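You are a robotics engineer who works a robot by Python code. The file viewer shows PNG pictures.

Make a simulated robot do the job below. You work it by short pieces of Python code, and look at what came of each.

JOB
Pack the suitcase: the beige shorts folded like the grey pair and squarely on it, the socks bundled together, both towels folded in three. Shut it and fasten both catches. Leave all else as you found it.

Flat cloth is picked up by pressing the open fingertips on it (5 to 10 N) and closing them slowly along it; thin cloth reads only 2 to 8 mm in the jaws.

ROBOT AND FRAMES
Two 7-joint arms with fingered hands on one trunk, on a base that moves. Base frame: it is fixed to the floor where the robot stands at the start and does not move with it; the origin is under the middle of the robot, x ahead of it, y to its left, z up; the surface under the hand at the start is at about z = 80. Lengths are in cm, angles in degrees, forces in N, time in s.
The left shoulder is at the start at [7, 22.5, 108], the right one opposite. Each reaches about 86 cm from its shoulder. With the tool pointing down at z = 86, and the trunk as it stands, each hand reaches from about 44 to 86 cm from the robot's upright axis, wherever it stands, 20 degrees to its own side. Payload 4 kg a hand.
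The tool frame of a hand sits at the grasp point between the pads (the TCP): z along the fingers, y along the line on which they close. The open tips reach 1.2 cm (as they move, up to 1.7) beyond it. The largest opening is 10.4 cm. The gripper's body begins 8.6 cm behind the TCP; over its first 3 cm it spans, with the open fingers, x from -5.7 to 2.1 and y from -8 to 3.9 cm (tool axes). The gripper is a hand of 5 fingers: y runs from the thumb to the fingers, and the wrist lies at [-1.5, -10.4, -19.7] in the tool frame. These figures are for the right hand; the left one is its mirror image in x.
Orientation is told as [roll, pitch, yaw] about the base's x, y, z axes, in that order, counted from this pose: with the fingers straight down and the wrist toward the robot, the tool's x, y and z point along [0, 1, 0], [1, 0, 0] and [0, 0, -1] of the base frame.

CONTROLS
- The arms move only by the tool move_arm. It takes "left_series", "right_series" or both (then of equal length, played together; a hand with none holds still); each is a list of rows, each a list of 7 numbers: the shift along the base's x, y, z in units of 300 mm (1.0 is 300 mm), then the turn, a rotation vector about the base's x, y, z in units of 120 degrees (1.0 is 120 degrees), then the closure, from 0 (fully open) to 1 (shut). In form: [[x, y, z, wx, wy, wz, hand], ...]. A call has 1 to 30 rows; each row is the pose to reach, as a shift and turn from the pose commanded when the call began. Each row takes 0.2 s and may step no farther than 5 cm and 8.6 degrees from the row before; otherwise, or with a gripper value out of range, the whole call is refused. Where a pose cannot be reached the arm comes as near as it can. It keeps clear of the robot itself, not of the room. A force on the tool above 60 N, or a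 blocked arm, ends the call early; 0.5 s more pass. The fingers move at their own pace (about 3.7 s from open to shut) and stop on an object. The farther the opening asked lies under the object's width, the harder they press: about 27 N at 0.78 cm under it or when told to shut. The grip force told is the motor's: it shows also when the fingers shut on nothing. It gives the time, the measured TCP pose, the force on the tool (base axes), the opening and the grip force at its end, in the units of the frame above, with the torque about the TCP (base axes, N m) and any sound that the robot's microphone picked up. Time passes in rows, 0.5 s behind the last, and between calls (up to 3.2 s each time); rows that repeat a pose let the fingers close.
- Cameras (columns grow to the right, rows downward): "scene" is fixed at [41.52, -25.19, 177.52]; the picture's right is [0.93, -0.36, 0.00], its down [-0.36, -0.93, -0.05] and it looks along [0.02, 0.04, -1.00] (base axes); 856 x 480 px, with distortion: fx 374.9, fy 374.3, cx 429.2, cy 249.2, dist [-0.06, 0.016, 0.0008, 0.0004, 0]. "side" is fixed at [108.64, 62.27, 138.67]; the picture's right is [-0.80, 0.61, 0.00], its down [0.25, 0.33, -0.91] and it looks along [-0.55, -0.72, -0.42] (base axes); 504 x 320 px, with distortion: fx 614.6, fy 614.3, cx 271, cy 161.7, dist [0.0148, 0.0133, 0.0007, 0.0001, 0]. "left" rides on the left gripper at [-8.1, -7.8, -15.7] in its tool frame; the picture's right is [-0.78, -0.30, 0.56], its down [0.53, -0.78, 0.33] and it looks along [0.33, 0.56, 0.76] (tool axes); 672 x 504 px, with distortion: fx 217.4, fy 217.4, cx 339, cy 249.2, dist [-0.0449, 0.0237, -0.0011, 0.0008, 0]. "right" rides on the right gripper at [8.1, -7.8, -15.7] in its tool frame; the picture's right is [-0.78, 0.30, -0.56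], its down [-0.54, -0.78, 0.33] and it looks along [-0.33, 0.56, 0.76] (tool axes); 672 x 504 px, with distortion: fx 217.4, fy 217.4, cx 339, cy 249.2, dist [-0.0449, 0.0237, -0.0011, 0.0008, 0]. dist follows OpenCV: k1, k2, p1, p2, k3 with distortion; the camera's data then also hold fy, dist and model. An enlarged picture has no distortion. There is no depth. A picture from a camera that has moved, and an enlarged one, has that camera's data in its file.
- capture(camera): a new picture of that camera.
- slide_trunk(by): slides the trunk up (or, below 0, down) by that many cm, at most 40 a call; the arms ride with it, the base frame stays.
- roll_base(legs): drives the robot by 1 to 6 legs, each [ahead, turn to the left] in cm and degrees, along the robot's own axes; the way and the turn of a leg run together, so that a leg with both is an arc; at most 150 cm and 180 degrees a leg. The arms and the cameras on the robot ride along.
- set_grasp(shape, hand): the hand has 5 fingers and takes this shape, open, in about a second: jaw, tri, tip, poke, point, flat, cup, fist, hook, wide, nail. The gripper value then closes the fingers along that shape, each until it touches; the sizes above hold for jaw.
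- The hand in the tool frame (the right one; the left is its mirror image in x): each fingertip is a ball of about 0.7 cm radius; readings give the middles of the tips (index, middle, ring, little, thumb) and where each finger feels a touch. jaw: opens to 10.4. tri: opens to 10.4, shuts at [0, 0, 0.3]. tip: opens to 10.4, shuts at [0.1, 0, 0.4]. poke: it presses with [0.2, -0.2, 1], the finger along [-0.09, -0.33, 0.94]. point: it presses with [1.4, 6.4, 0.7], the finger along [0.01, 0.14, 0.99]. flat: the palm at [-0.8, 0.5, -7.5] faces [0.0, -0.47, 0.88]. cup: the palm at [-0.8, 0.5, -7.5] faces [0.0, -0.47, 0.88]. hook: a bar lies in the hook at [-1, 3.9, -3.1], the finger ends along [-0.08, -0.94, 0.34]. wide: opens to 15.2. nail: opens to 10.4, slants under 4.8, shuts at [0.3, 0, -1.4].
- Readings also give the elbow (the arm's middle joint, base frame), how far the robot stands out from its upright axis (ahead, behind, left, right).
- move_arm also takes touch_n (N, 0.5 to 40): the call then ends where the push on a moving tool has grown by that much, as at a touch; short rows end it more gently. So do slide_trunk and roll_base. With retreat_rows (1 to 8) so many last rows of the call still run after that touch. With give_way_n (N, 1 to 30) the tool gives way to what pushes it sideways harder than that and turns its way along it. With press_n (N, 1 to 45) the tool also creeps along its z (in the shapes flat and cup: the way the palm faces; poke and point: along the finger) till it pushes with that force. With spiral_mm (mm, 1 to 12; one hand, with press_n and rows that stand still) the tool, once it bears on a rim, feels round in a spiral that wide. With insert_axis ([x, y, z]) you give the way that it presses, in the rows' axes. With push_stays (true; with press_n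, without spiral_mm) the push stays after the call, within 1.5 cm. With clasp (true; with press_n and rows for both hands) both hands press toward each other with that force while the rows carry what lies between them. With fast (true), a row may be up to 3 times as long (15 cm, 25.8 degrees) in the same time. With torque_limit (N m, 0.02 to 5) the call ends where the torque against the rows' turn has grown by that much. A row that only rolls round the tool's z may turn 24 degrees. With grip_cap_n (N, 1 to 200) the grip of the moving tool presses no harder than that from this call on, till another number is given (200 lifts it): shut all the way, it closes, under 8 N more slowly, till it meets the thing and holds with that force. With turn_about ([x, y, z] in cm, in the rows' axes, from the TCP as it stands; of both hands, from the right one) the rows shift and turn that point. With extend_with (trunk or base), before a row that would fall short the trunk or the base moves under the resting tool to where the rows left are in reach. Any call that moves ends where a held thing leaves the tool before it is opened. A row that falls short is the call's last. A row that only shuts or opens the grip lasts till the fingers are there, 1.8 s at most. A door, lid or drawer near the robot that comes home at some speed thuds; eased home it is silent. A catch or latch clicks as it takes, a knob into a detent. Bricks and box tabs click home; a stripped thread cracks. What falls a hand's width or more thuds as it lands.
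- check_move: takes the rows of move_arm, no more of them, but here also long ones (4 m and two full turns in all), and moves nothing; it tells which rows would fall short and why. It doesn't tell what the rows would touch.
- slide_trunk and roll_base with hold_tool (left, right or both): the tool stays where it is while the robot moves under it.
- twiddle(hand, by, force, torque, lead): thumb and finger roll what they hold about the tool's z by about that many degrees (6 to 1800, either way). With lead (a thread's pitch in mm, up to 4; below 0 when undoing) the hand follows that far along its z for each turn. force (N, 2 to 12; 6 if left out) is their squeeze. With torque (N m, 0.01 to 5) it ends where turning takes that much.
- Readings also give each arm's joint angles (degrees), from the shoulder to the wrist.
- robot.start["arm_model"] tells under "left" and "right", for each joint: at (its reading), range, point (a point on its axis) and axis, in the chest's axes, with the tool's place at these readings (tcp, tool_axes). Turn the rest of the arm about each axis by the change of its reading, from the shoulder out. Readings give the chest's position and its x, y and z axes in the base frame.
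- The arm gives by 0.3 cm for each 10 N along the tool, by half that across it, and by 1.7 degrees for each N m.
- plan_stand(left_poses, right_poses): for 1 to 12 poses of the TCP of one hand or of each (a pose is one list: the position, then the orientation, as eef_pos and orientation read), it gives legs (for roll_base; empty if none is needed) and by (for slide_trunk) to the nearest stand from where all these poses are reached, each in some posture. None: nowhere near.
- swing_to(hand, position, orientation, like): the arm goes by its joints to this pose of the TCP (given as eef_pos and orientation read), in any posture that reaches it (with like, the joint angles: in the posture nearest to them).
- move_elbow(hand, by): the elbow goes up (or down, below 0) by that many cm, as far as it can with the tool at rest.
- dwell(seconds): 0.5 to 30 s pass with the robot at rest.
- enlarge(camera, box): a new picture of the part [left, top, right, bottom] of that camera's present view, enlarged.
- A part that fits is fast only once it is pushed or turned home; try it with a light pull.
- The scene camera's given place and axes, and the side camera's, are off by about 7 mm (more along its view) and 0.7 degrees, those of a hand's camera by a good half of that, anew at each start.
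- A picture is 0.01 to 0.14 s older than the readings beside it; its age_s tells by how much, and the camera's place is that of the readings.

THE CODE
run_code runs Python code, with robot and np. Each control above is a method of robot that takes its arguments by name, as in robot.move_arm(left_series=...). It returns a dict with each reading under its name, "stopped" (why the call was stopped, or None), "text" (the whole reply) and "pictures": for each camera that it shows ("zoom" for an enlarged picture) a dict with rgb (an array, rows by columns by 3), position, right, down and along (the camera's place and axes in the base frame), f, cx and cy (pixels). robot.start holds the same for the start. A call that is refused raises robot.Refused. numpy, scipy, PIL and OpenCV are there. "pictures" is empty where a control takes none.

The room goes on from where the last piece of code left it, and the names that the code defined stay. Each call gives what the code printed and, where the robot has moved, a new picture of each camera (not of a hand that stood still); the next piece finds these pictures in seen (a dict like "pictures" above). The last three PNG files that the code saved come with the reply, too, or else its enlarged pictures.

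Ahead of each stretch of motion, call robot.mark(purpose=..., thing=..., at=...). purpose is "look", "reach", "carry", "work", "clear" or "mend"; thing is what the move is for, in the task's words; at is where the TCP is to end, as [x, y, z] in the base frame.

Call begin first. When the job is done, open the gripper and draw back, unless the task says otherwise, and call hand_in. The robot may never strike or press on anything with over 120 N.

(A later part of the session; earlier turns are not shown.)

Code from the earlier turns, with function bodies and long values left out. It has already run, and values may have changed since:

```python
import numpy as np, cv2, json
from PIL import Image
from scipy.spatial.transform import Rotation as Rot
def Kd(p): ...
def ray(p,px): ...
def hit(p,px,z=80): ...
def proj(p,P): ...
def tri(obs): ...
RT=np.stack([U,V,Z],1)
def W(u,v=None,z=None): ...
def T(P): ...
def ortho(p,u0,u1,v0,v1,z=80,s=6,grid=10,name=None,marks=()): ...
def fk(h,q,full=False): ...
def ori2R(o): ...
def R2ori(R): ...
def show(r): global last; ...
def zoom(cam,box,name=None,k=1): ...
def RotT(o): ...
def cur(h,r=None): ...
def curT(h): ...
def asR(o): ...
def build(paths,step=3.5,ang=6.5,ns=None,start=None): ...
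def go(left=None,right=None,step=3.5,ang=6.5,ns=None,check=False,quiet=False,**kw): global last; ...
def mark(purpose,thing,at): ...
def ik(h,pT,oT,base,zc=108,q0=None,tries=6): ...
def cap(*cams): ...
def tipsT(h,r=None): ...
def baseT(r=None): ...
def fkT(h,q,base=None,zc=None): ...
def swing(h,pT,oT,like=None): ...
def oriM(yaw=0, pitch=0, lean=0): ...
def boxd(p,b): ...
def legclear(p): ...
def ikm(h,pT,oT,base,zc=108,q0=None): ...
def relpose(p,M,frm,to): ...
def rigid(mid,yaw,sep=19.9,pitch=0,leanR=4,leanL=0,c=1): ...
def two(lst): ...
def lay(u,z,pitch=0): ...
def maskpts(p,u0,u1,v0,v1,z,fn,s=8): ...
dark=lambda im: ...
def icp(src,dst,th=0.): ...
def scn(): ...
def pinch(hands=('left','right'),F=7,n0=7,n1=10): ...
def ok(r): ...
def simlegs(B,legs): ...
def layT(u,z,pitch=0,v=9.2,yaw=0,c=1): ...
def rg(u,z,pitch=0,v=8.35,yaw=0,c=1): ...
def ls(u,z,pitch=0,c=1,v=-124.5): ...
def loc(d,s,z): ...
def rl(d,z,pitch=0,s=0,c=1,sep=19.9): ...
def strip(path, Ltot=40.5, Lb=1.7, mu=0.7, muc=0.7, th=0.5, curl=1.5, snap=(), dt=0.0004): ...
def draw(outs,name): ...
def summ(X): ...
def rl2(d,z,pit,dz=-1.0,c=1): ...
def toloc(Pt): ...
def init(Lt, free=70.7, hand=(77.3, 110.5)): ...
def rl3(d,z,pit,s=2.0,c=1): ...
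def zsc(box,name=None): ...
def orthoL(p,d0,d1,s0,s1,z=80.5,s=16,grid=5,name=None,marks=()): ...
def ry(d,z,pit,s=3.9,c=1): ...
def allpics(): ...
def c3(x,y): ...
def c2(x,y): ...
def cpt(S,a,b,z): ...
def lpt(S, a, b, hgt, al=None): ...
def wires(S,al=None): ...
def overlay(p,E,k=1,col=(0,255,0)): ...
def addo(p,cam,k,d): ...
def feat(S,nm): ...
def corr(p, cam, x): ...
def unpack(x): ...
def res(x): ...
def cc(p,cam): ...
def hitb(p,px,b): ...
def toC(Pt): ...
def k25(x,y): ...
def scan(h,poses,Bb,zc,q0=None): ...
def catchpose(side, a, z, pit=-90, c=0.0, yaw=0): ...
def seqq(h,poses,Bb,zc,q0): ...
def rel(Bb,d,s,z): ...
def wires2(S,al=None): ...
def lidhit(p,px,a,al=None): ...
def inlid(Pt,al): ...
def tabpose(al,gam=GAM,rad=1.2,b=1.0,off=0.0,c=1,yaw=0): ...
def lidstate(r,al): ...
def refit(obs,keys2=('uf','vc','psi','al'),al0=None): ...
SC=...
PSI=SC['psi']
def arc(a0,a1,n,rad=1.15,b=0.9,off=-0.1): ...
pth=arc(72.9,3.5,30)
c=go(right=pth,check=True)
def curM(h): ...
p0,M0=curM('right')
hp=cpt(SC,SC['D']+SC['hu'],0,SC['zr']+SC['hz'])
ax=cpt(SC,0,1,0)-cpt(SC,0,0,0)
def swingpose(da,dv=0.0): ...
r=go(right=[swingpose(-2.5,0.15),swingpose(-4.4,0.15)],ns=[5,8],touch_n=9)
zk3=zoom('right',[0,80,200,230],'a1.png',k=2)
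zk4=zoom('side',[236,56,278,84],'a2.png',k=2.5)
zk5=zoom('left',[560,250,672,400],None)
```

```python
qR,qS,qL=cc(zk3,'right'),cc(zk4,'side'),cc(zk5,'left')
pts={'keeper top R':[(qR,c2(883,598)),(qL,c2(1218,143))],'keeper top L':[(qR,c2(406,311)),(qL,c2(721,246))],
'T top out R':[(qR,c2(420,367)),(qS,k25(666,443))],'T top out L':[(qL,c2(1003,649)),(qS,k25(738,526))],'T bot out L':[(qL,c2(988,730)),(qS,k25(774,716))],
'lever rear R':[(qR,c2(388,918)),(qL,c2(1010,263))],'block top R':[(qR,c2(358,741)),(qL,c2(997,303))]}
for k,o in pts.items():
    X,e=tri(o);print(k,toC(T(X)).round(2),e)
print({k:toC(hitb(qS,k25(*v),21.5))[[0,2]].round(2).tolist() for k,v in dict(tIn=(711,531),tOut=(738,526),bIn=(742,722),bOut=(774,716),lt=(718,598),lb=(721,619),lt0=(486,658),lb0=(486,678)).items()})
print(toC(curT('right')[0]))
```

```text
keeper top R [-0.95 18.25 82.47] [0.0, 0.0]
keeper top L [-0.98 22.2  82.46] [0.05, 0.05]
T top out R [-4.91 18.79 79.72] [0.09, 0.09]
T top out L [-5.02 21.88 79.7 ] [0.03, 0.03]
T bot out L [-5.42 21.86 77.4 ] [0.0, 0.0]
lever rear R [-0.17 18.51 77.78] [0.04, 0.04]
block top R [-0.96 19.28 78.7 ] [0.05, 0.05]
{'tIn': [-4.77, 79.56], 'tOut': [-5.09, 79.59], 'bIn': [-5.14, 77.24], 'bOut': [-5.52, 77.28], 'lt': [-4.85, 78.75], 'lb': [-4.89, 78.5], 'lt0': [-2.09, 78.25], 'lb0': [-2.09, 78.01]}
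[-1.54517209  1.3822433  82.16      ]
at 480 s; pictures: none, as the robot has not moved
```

```python
pL,ML=curM('left');thL=ML.T@(tipsT('left')[4]-pL);print('thumb in tool',thL.round(2))
def thumbpose(th,a,b,z,yaw,pit=-90,c=0.35):
    M_=oriM(PSI+yaw,pit,0);return (cpt(SC,a,b,z)-M_@th,M_,c)
def tl(a,z,b=19.8): return thumbpose(thL,a,b,z,-21)
pth=[(np.array([25.5,-79,91.]),oriM(-6,-52,0),0.35),tl(-9.5,77,22),tl(-7.5,75.8,21)]
c=go(left=pth,check=True)
c2_=go(left=pth+[tl(-3.3,75.8),tl(-3.3,79.2),tl(-1.5,81.2)],check=True)
if 'every row' in c['text'] and 'every row' in c2_['text']:
    mark('reach','left catch',tl(-3.3,75.8)[0])
    r=ok(go(left=pth,ns=[7,7,2]));lidstate(r,0)
    print([toC(t).round(2).tolist() for t in tipsT('left')])
```

```text
thumb in tool [ 0.06 -4.2   0.31]
15 rows: every row is in reach
left fingertips at the last pose, as now bent (base frame): [[-8.6, -94.9, 84.1], [-7.4, -93.6, 84.1], [-6.6, -92.2, 84.2], [-6.6, -90.3, 84.0], [-8.3, -94.4, 75.8]]
19 rows: every row is in reach
left fingertips at the last pose, as now bent (base frame): [[-3.5, -98.2, 89.5], [-2.3, -96.9, 89.5], [-1.4, -95.5, 89.6], [-1.4, -93.6, 89.4], [-3.2, -97.7, 81.2]]
t=484.5 stop=None
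 left T=[ 24.9 -91.3  80. ] oriT=[-139.2  -89.8  117.4] F=[-1.8 -0.3  1.2] gap=6.8 grip=0.2 q=[26.7, 44.3, -105.2, 73.0, -106.8, -106.1, 157.6]
 right T=[  30.7 -111.    82.2] oriT=[ 178.4  -83.7 -178.8] F=[-4.7  2.2  5.4] gap=0.96 grip=27.2 q=[24.3, -1.0, -92.5, 47.9, -102.9, -104.1, 129.4]
 base T=[ -16.5 -114. ] head=-0.5 chest z=120.0
 >> left joints allow a turn about the tool's z of: [130.0, -20.0] | stops so far: 2
TCP in lid [-1.54  1.39  0.86] F inward -4.7, opening 5.4, side 2.2 ['right_wrist_torque: [-0.31, 0.31, 0.25]', 'right_touch: [[0.12, 0.66, 0.21], [-1.29, 0.6, 0.3], [-2.95, 0.71, -0.04], -, [-0.15, -0.42, 0.17]]']
[[-7.53, 20.31, 84.13], [-6.88, 21.94, 84.15], [-6.62, 23.53, 84.24], [-7.29, 25.31, 84.03], [-7.33, 20.93, 75.84]]
at 485 s; pictures: scene, left, side
```

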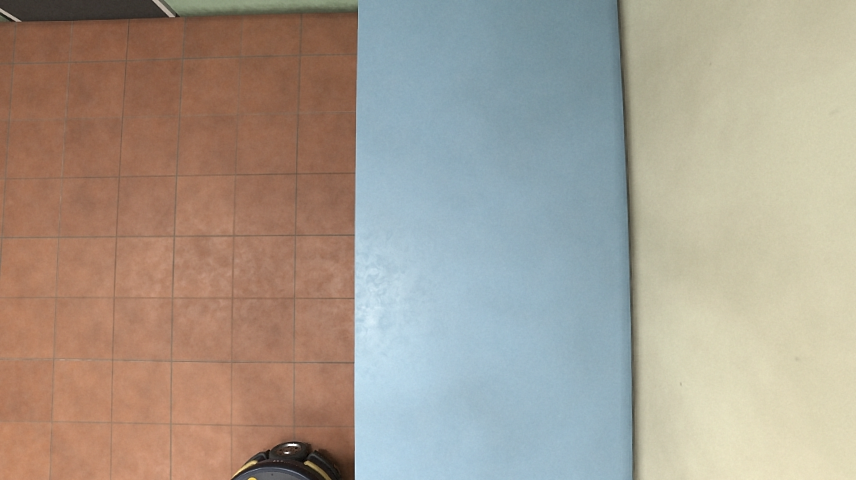

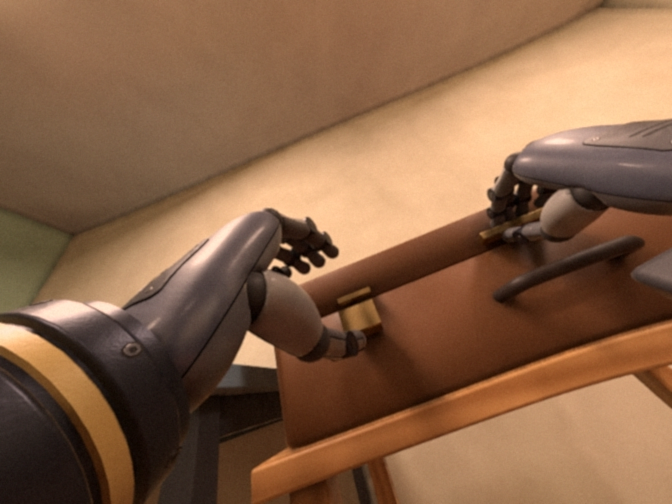

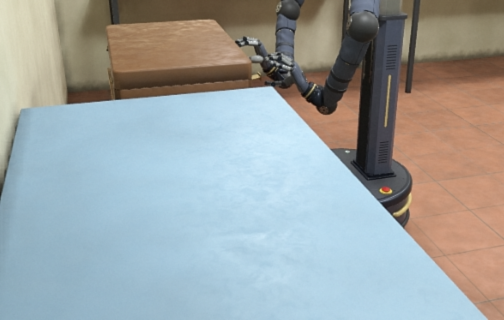

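```python
z1=zoom('side',[232,44,316,100],'a1.png',k=2.5);z2=zoom('left',[300,270,412,375],'a2.png',k=1.5)
```

```text
at 485 s; pictures: a1.png, a2.png
```

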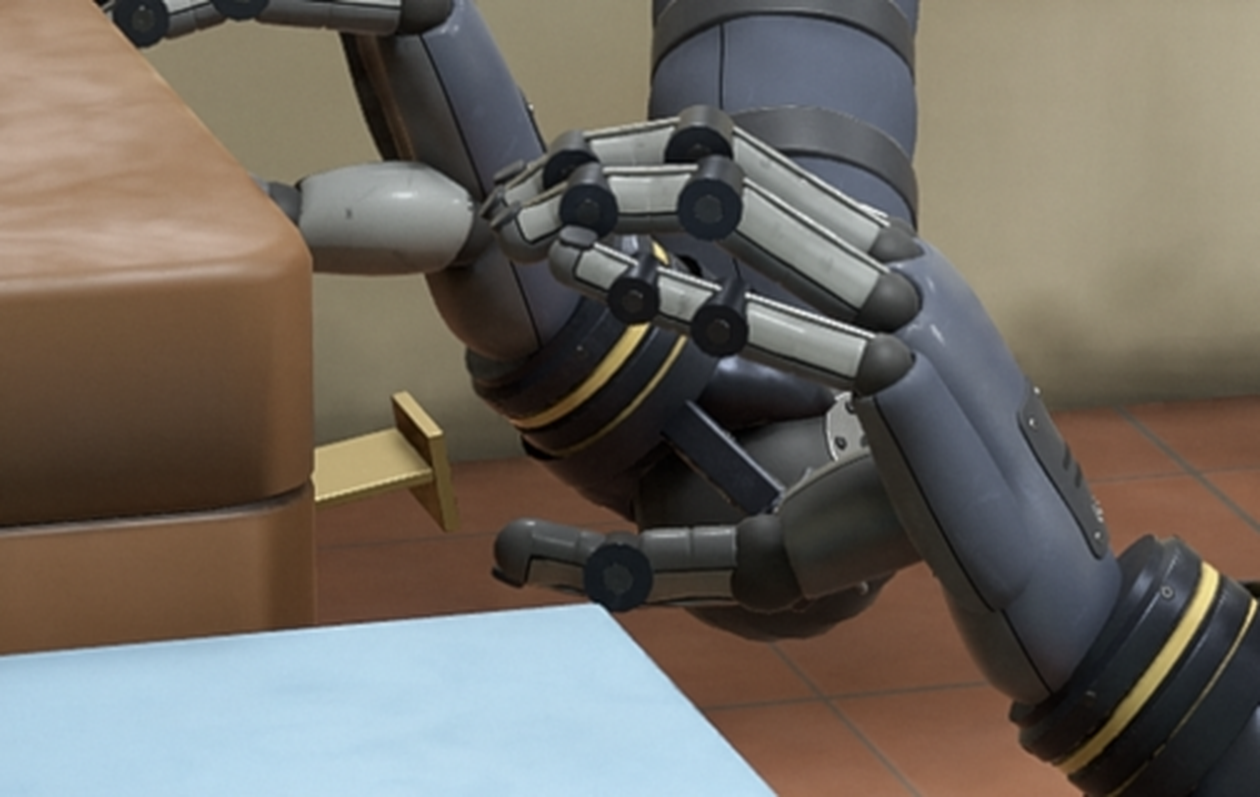

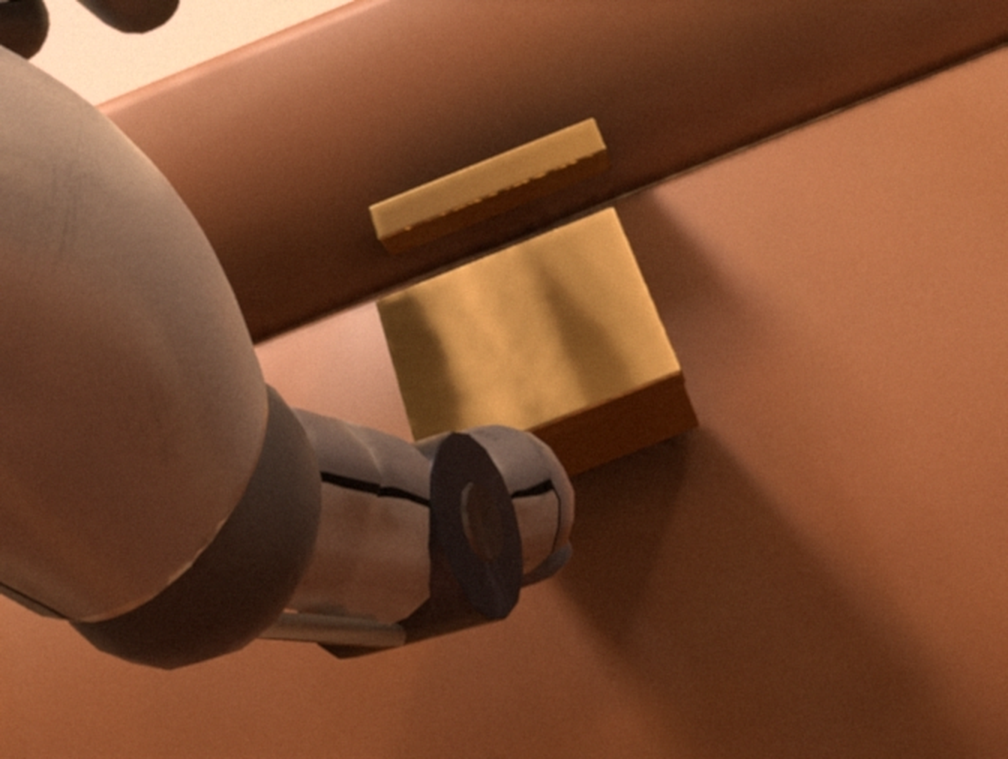

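```python
def report(r,h):
    print([toC(t).round(2).tolist() for t in tipsT(h)][4],[l for l in r['text'].split('\n') if h+'_touch' in l or h+'_wrist_torque' in l or 'sound' in l.lower() or 'click' in l.lower()])
pth=[tl(-3.6,75.9),tl(-3.3,77),tl(-3.3,79.2),tl(-3.05,80.2),tl(-2.5,80.9),tl(-1.95,81.2)]
mark('work','left catch, fasten it',pth[-1][0])
r=go(left=pth,ns=[4,2,3,2,3,4],touch_n=22);report(r,'left');lidstate(r,0)
z1=zoom('side',[232,44,316,100],'a1.png',k=2.5);z2=zoom('right',[0,60,200,230],'a2.png',k=1.5)
```

```text
t=489.5 stop=None
 left T=[ 29.9 -92.4  85.3] oriT=[ 15.5 -89.4 -37.3] F=[-8.4  1.1  0.5] gap=6.72 grip=0.1 q=[33.5, 49.1, -102.7, 83.6, -105.4, -96.3, 155.1]
 right T=[  30.7 -111.    82.2] oriT=[ 178.4  -83.7 -178.8] F=[-3.   1.4  4.4] gap=1.04 grip=27.0 q=[24.3, -1.0, -92.5, 47.8, -102.8, -104.0, 129.5]
 base T=[ -16.5 -114. ] head=-0.5 chest z=120.0
 >> left joints allow a turn about the tool's z of: [130.0, -20.0] | stops so far: 2
[-2.53, 19.76, 80.94] ['left_wrist_torque: [0.41, 0.38, 0.12]', 'left_touch: [-, -, -, -, [0.52, -4.59, 1.1]]']
TCP in lid [-1.52  1.37  0.86] F inward -3.0, opening 4.4, side 1.4 ['right_wrist_torque: [-0.28, 0.33, 0.26]', 'right_touch: [[0.06, 0.67, 0.3], [-1.07, 0.67, 0.26], [-2.88, 0.73, 0.03], -, [-0.12, -0.41, 0.23]]']
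at 490 s; pictures: scene, left, side, a1.png, a2.png
```

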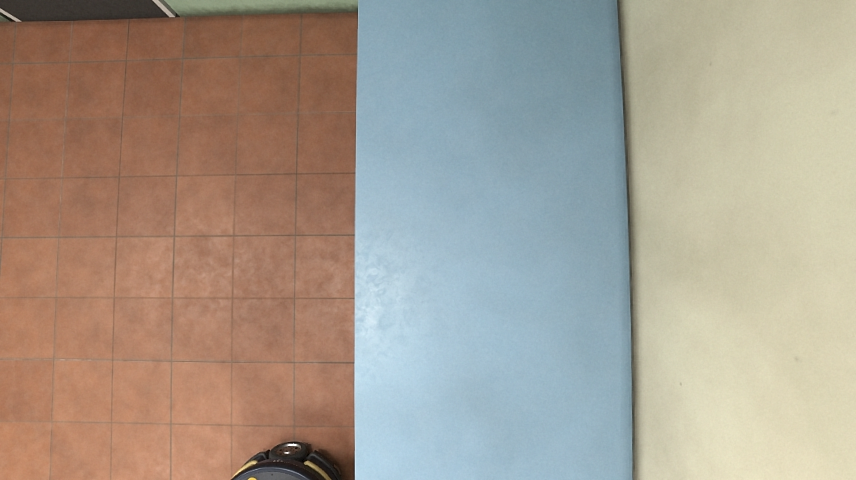

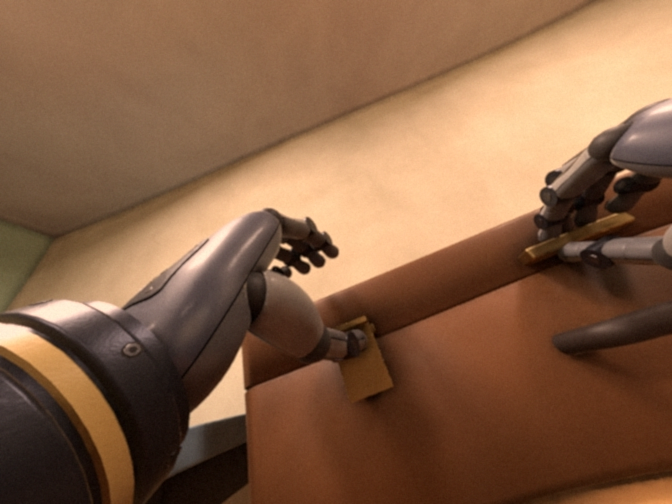

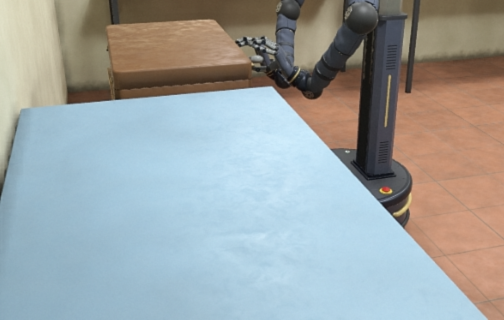

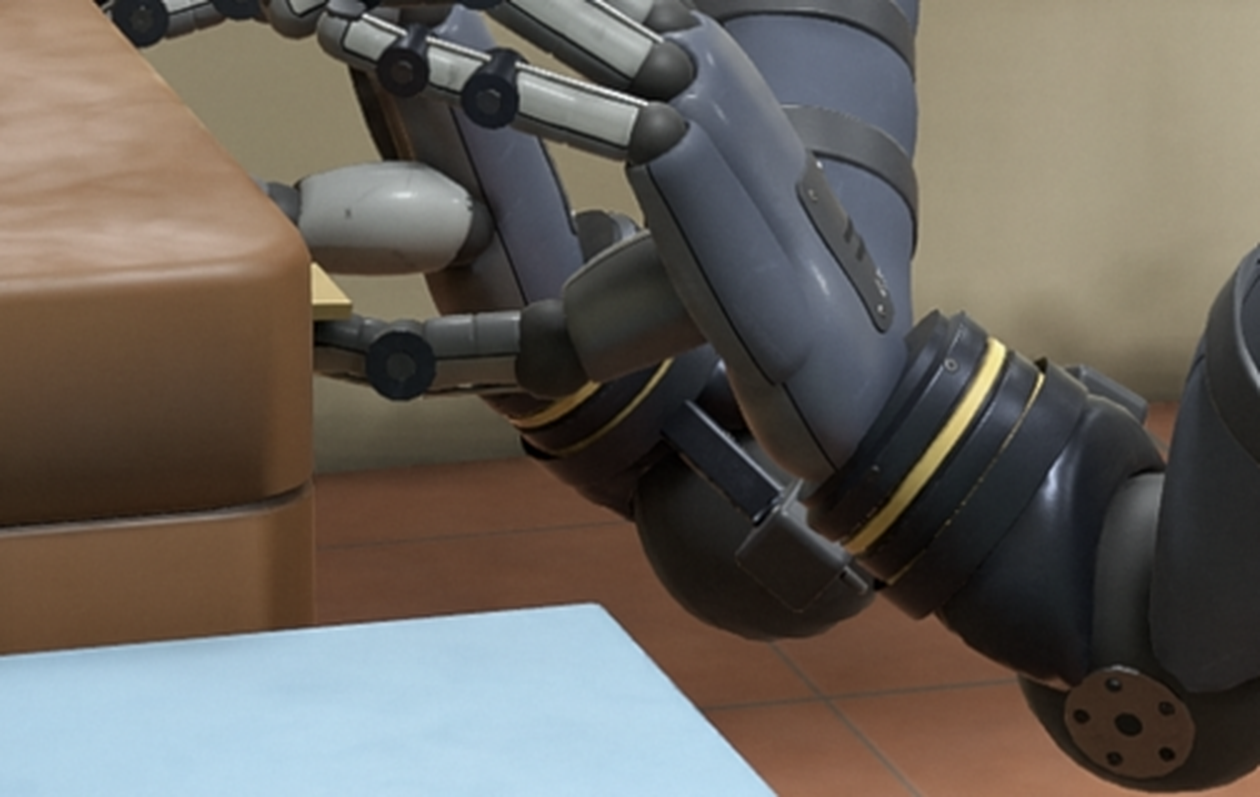

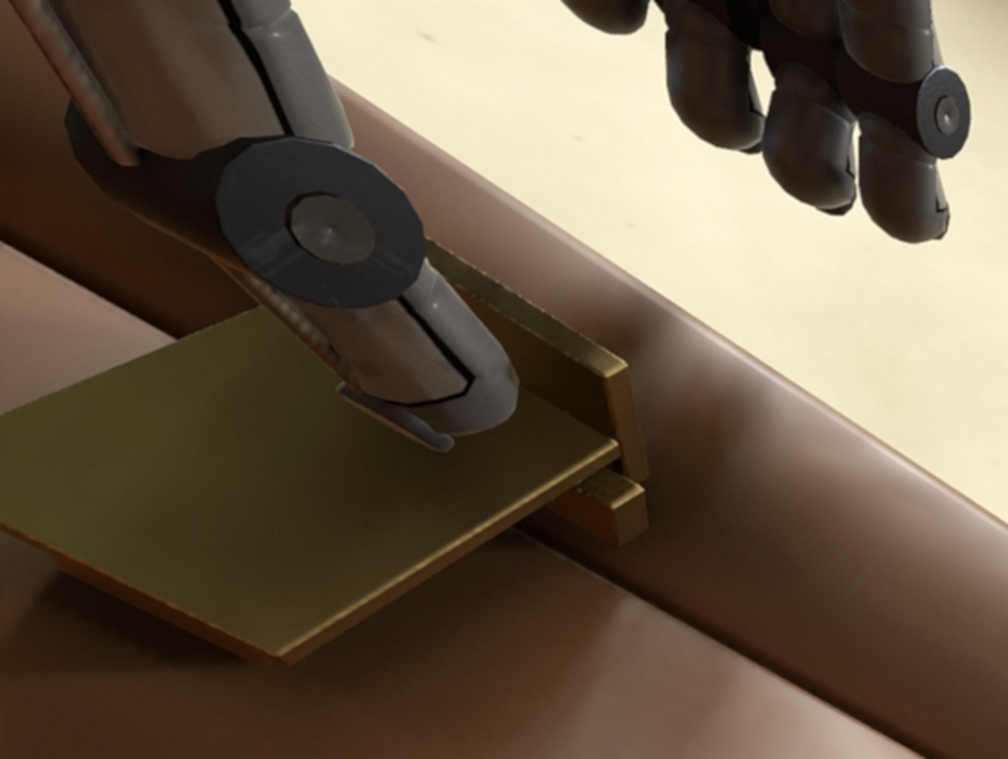

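```python
ea=cpt(SC,1,0,0)-cpt(SC,0,0,0)
pL,ML=curM('left')
r=go(left=[(pL+0.9*ea+[0,0,0.15],ML,0.35)],ns=[6],touch_n=14);report(r,'left');lidstate(r,0)
print(r['text'])
z2=zoom('right',[0,60,200,230],'a2.png',k=1.5)
```

```text
t=491.0 stop=None
 left T=[ 30.6 -92.4  85.3] oriT=[ -2.7 -88.9 -19.2] F=[-13.4   0.1   0.6] gap=6.72 grip=0.1 q=[34.0, 49.0, -102.4, 83.3, -104.8, -95.3, 155.7]
 right T=[  31.1 -111.    82.2] oriT=[ 179.   -83.8 -179.3] F=[4.5 3.9 4.2] gap=1.04 grip=26.8 q=[24.6, -1.2, -92.3, 47.4, -102.7, -103.7, 129.8]
 base T=[ -16.5 -114. ] head=-0.5 chest z=120.0
 >> left joints allow a turn about the tool's z of: [130.0, -20.0] | stops so far: 2
[-1.74, 19.91, 81.03] ['left_wrist_torque: [0.33, 0.69, 0.33]', 'left_touch: [-, -, -, -, [0.56, -4.61, 1.13]]']
TCP in lid [-1.11  1.39  0.87] F inward 4.5, opening 4.2, side 3.9 ['right_wrist_torque: [-0.17, 0.43, 0.3]', 'right_touch: [[0.11, 0.63, 0.12], [-1.09, 0.65, 0.25], [-2.88, 0.63, -0.02], -, [-0.07, -0.44, 0.23]]']
time_s: 491.0
left_eef_pos: [-3.53, -97.29, 85.29]
left_orientation: [-2.7, -88.9, -39.6]
left_force: [-12.5, 4.8, 0.6]
left_wrist_torque: [0.33, 0.69, 0.33]
left_finger_gap: 6.72
left_gripper_force: 0.1
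left_shape: jaw
left_fingertips: [[-0.61, 4.09, 0.37], [1.15, 4.11, 0.39], [2.73, 4.21, 0.07], [4.15, 4.0, -1.19], [0.05, -4.26, 0.28]]
left_touch: [-, -, -, -, [0.56, -4.61, 1.13]]
left_joint angles: [34.0, 49.0, -102.4, 83.3, -104.8, -95.3, 155.7]
left_elbow: [-20.3, -65.2, 100.6]
right_eef_pos: [-9.49, -114.87, 82.16]
right_orientation: [179.0, -83.8, 160.3]
right_force: [5.6, 2.1, 4.2]
right_wrist_torque: [-0.17, 0.43, 0.3]
right_finger_gap: 1.04
right_gripper_force: 26.8
right_shape: jaw
right_fingertips: [[0.17, 0.99, 0.31], [-1.12, 1.07, 0.29], [-2.87, 1.11, 0.11], [-4.16, 1.0, -1.25], [-0.16, -0.73, 0.08]]
right_touch: [[0.11, 0.63, 0.12], [-1.09, 0.65, 0.25], [-2.88, 0.63, -0.02], -, [-0.07, -0.44, 0.23]]
right_joint angles: [24.6, -1.2, -92.3, 47.4, -102.7, -103.7, 129.8]
right_elbow: [-42.9, -127.2, 90.0]
left joints allow a turn about the tool's z of: [130.0, -20.0]
trunk travel left (down, up): [-69.5, 24.5]
robot x, y, heading: [-55.17, -101.14, -20.9]
stands out: [49.0, 27.0, 53.0, 31.0]
chest position: [-55.2, -101.18, 120.0]
chest axes: [[0.9338, -0.3578, 0.0011], [0.3578, 0.9338, -0.0007], [-0.0008, 0.0011, 1.0]]
stops so far: 2
at 491 s; pictures: scene, right, left, side, a2.png
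```

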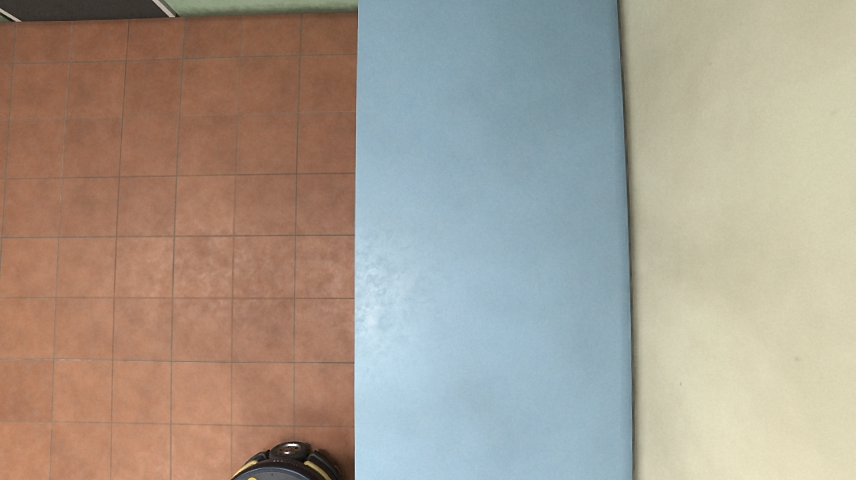

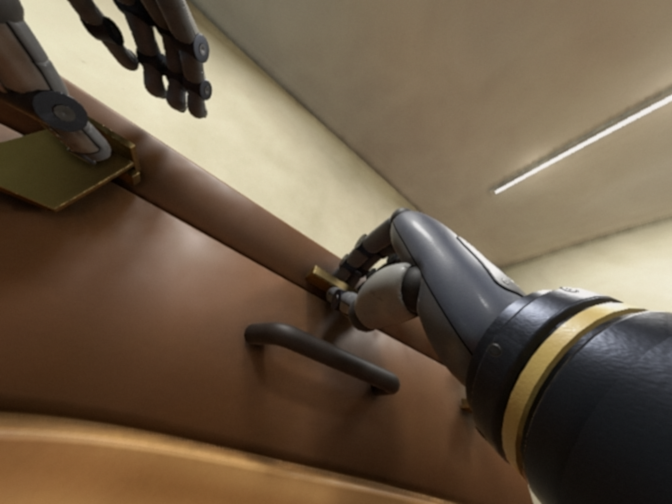

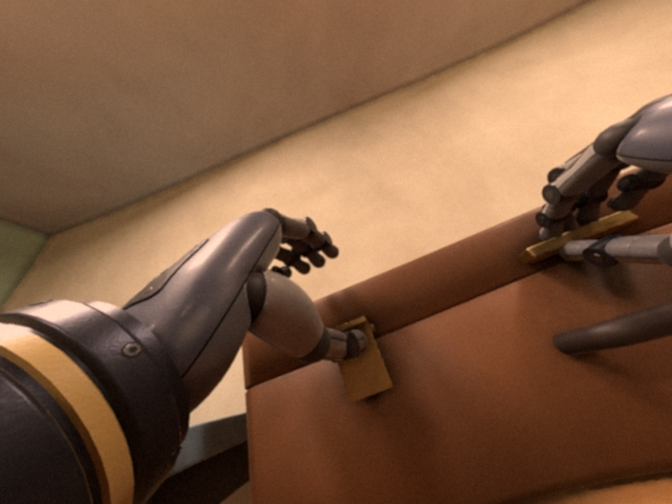

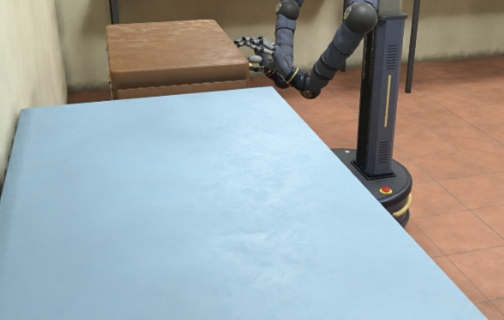

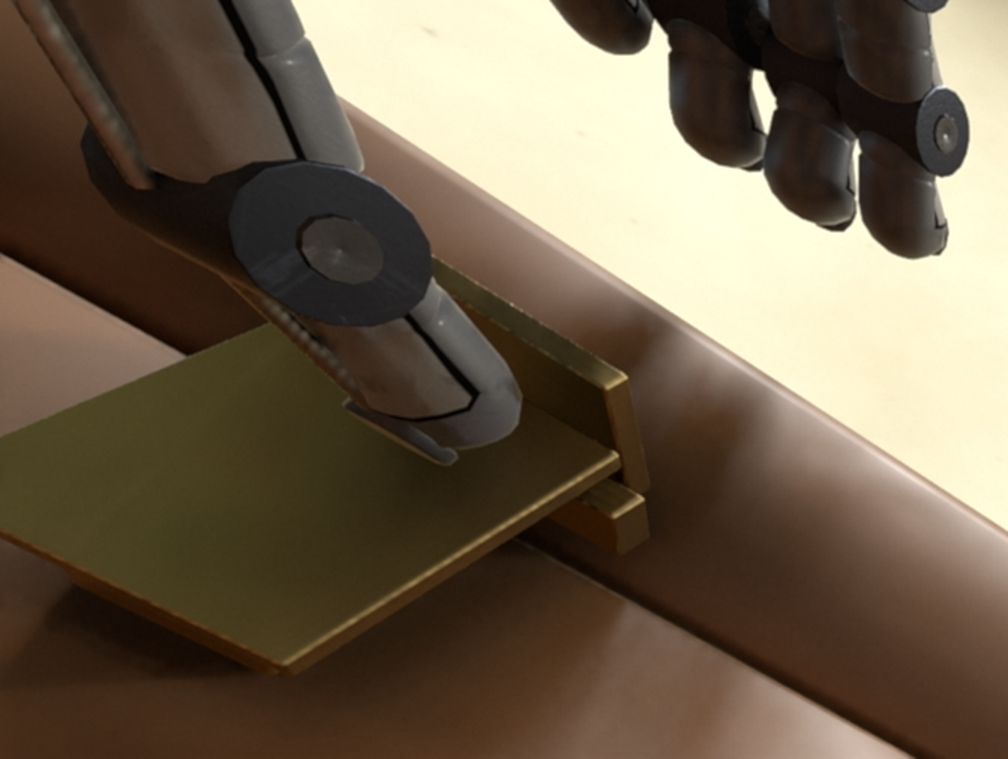

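```python
zA=zoom('right',[90,125,170,200],'a1.png',k=2);zB=zoom('left',[325,305,410,410],'a2.png',k=2);zC=zoom('side',[232,44,274,72],'a3.png',k=2.5)
print(zA['rgb'].shape,zB['rgb'].shape)
```

```text
(506, 672, 3) (506, 672, 3)
at 491 s; pictures: a1.png, a2.png, a3.png
```

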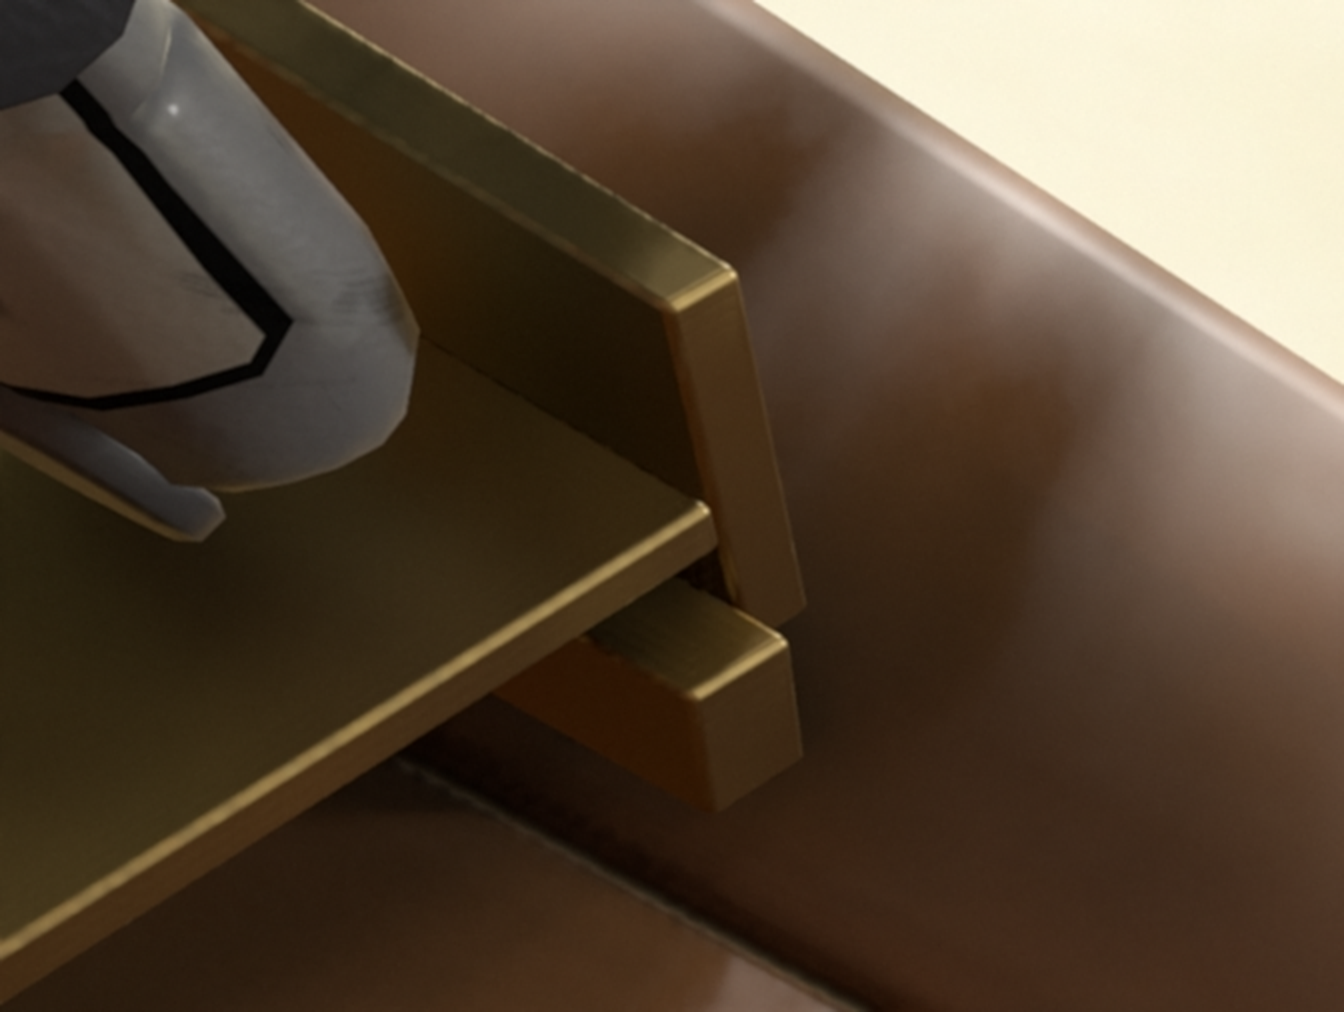

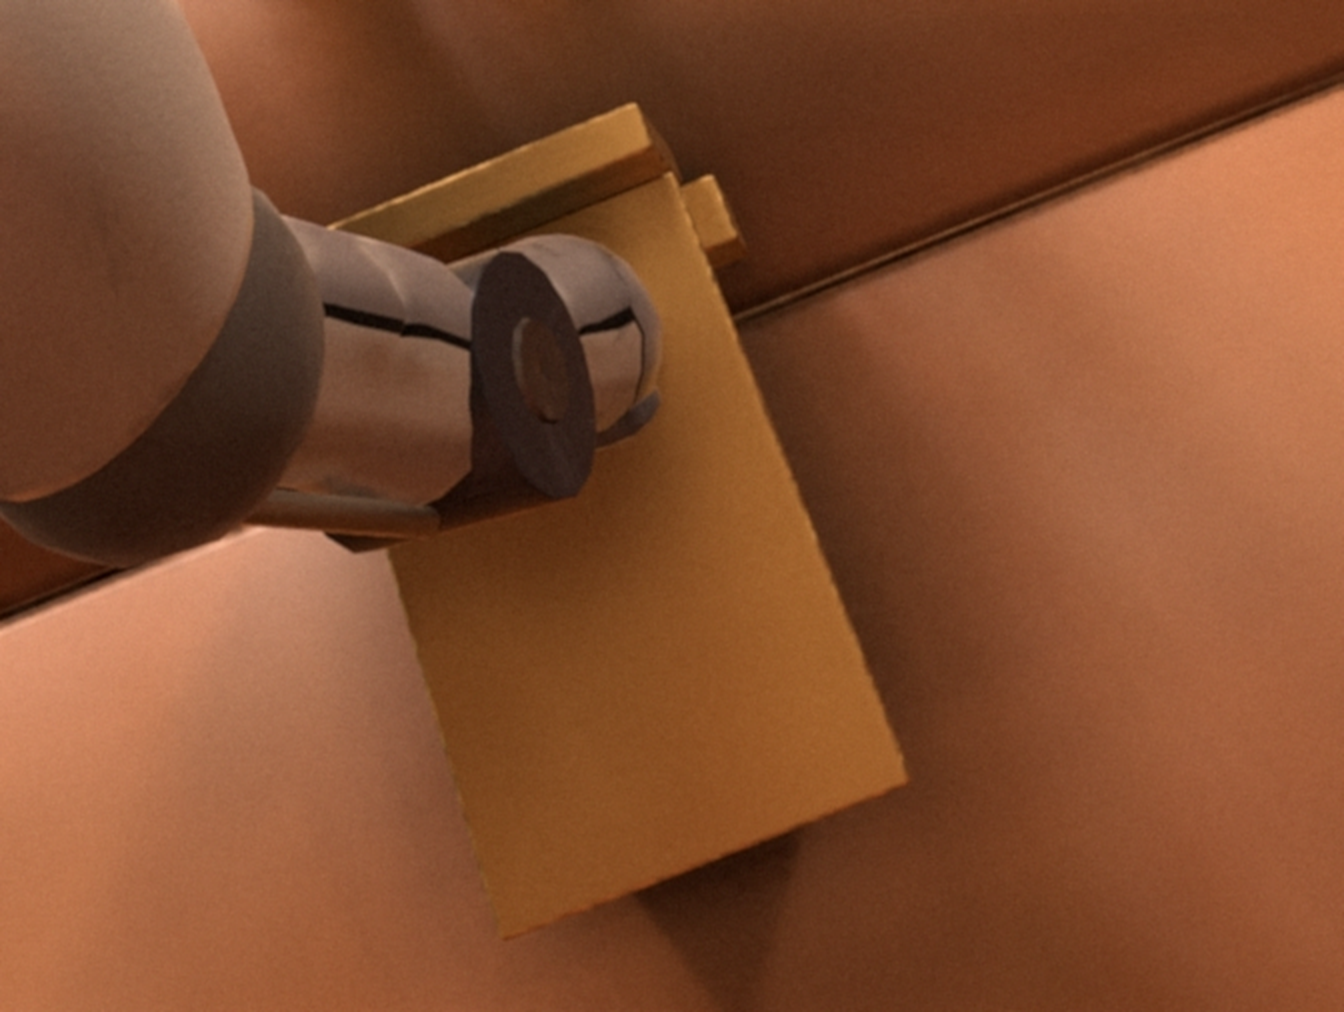

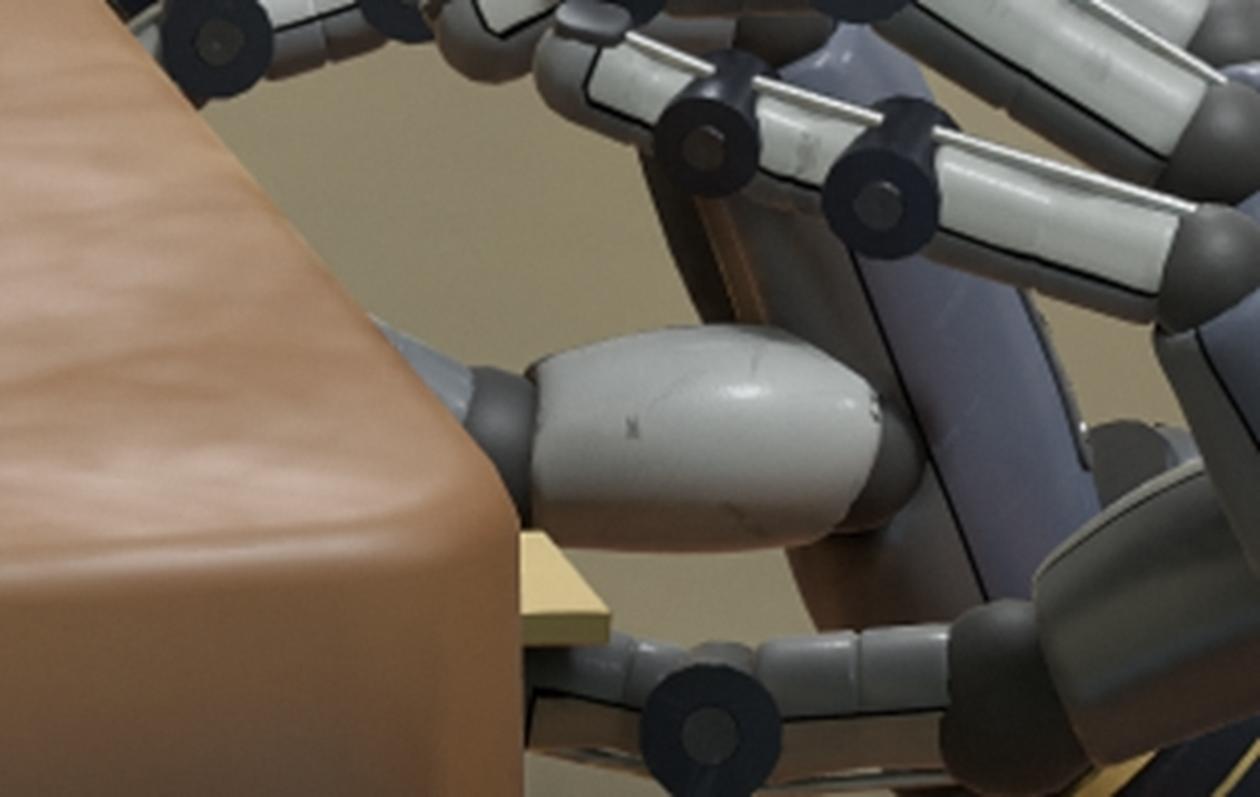

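```python
zD=zoom('right',[0,60,200,230],None)
qA,qB,qD=cc(zA,'right'),cc(zB,'left'),cc(zD,'right')
k15=lambda x,y:((x+0.5)/1.5-0.5,(y+0.5)/1.5-0.5)
pts={'keeper top R':[(qA,c2(784,638)),(qB,c2(712,176))],'keeper bot R':[(qA,c2(699,698)),(qB,c2(737,237))],
'T top out R':[(qA,c2(735,272)),(qB,c2(636,103))],'T bot out R':[(qA,c2(674,311)),(qB,c2(653,145))],
'lever top R':[(qA,c2(706,506)),(qB,c2(671,173))],'lever bottom R':[(qD,k15(279,668)),(qB,c2(908,779))]}
X={}
for k,o in pts.items():
    x,e=tri(o);X[k]=toC(T(x));print(k,X[k].round(2),e)
d=X['lever top R']-X['lever bottom R'];print('lever from vertical',np.degrees(np.arctan2(-d[0],d[2])).round(1))
print('inner lip end',toC(hitb(qA,c2(806,603),X['T top out R'][1])).round(2),'keeper root',toC(hitb(qA,c2(803,756),X['keeper top R'][1])).round(2),'lever inner',toC(hitb(qA,c2(718,547),X['lever top R'][1])).round(2))
```

```text
keeper top R [-0.66 18.09 82.15] [0.04, 0.04]
keeper bot R [-0.64 18.07 81.61] [0.05, 0.05]
T top out R [-2.61 18.41 82.47] [0.04, 0.04]
T bot out R [-2.59 18.4  82.12] [0.04, 0.04]
lever top R [-1.31 18.39 82.15] [0.04, 0.04]
lever bottom R [-0.91 18.42 77.5 ] [0.0, 0.0]
lever from vertical 5.0
inner lip end [-0.18 18.41 82.73] keeper root [ 0.34 18.09 82.25] lever inner [-0.96 18.39 82.25]
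at 491 s; pictures: 466_zoom.png
```

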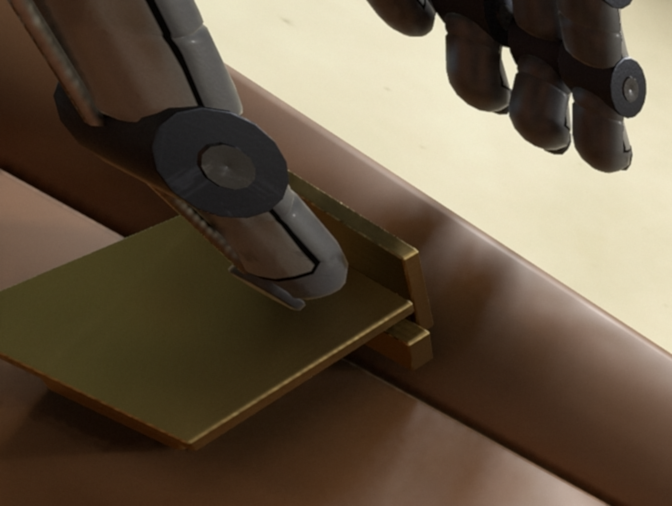

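```python
pR,MR=curM('right');pL,ML=curM('left')
Rp=[(pR+[0,0,0.1],MR,0.72),(np.array([27.6,-111,83.]),oriM(-1,-91,0),0.62),(np.array([28.3,-110.6,93.]),oriM(0,-62,0),0.5),(np.array([38,-107.5,95.]),oriM(4,-25,0),0.35),(np.array([46,-103,89.]),oriM(8,0,0),0.3)]
Lb_=(pL-1.0*ea,ML,0.35)
Lp=[Lb_]*5
ns=[5,2,5,6,5]
c=go(left=Lp,right=Rp,ns=ns,check=True)
if 'every row' in c['text']:
    mark('reach','suitcase lid, hold it down',(46,-103,88))
    r=ok(go(left=Lp,right=Rp,ns=ns));report(r,'left')
```

```text
23 rows: every row is in reach
left fingertips at the last pose, as now bent (base frame): [[-4.1, -97.9, 89.6], [-2.9, -96.6, 89.6], [-2.0, -95.2, 89.7], [-2.1, -93.3, 89.5], [-3.8, -97.4, 81.3]]
right fingertips at the last pose, as now bent (base frame): [[8.1, -112.9, 88.4], [7.9, -114.0, 88.4], [7.6, -115.7, 88.6], [7.2, -117.0, 89.9], [6.3, -112.7, 88.6]]
t=497.9 stop=None
 left T=[ 30.1 -92.5  85.5] oriT=[ 67.  -89.7 -88.8] F=[-1.2 -2.5  0.2] gap=7.04 grip=0.0 q=[33.4, 49.0, -102.2, 83.4, -105.7, -96.5, 155.1]
 right T=[  45.9 -103.2   88.7] oriT=[-0.6  0.4  8. ] F=[ 1.4 -1.  -0.2] gap=7.16 grip=0.1 q=[57.3, -7.4, -59.9, 65.0, 17.2, -78.4, 49.3]
 base T=[ -16.5 -114. ] head=-0.5 chest z=120.06
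 >> left joints allow a turn about the tool's z of: [130.0, -20.0] | right joints allow a turn about the tool's z of: [30.0, -80.0] | stops so far: 2
[-2.12, 19.87, 81.21] ['left_wrist_torque: [-0.01, 0.18, 0.43]']
at 498 s; pictures: scene, right, left, side
```

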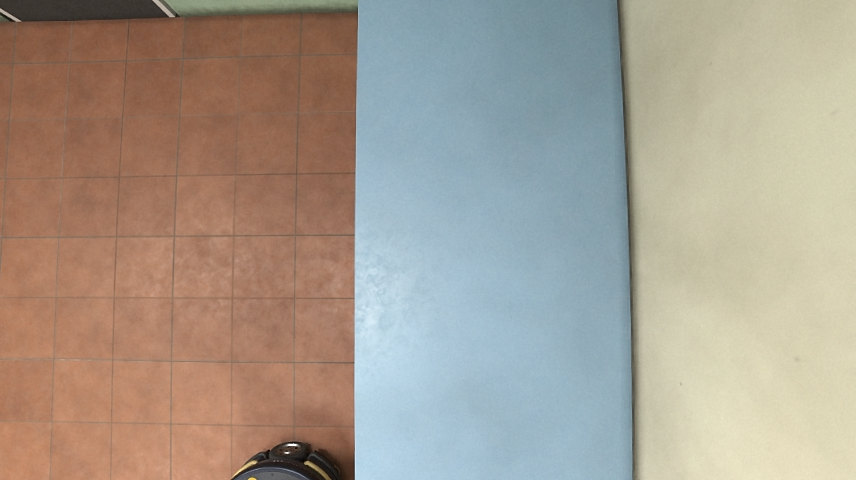

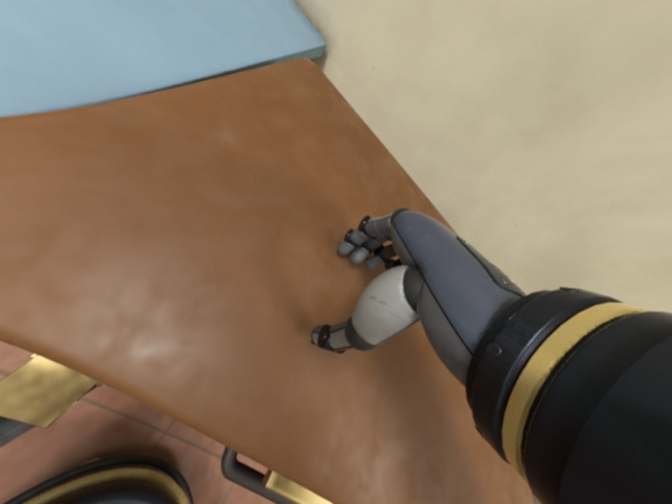

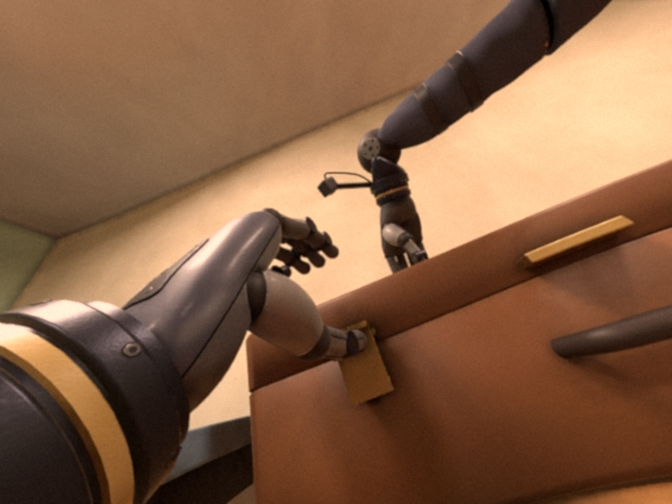

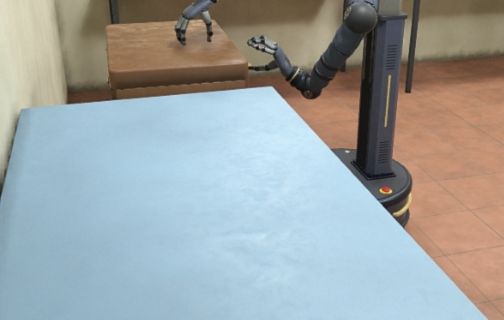

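```python
mark('work','suitcase lid, hold it down',(46,-103,87.8))
r=ok(go(right=[(None,None,None)],ns=[8],press_n=35,push_stays=True));report(r,'right')
zB0=zoom('left',[325,305,410,410],'a2.png',k=1.5)
```

```text
t=500.0 stop=None
 left T=[ 29.8 -92.6  85.6] oriT=[  93.9  -89.6 -115.7] F=[-2.5 -1.6  0.6] gap=6.72 grip=0.1 q=[33.4, 48.9, -102.3, 83.2, -105.7, -96.6, 155.1]
 right T=[  46.1 -103.    87.8] oriT=[-0.3 -0.5  8.3] F=[ 2.9 -3.3 35.1] gap=7.68 grip=5.2 q=[56.4, -7.9, -60.0, 63.1, 16.0, -75.7, 49.3]
 base T=[ -16.5 -114. ] head=-0.5 chest z=120.07
 >> right joints allow a turn about the tool's z of: [20.0, -80.0] | stops so far: 2
[9.22, 8.77, 87.34] ['right_wrist_torque: [-0.02, 0.55, 0.34]', 'right_touch: [[0.95, 4.84, 1.15], [-0.92, 4.6, 1.13], -, -, [0.21, -4.96, 1.13]]']
at 500 s; pictures: scene, right, left, side, a2.png
```

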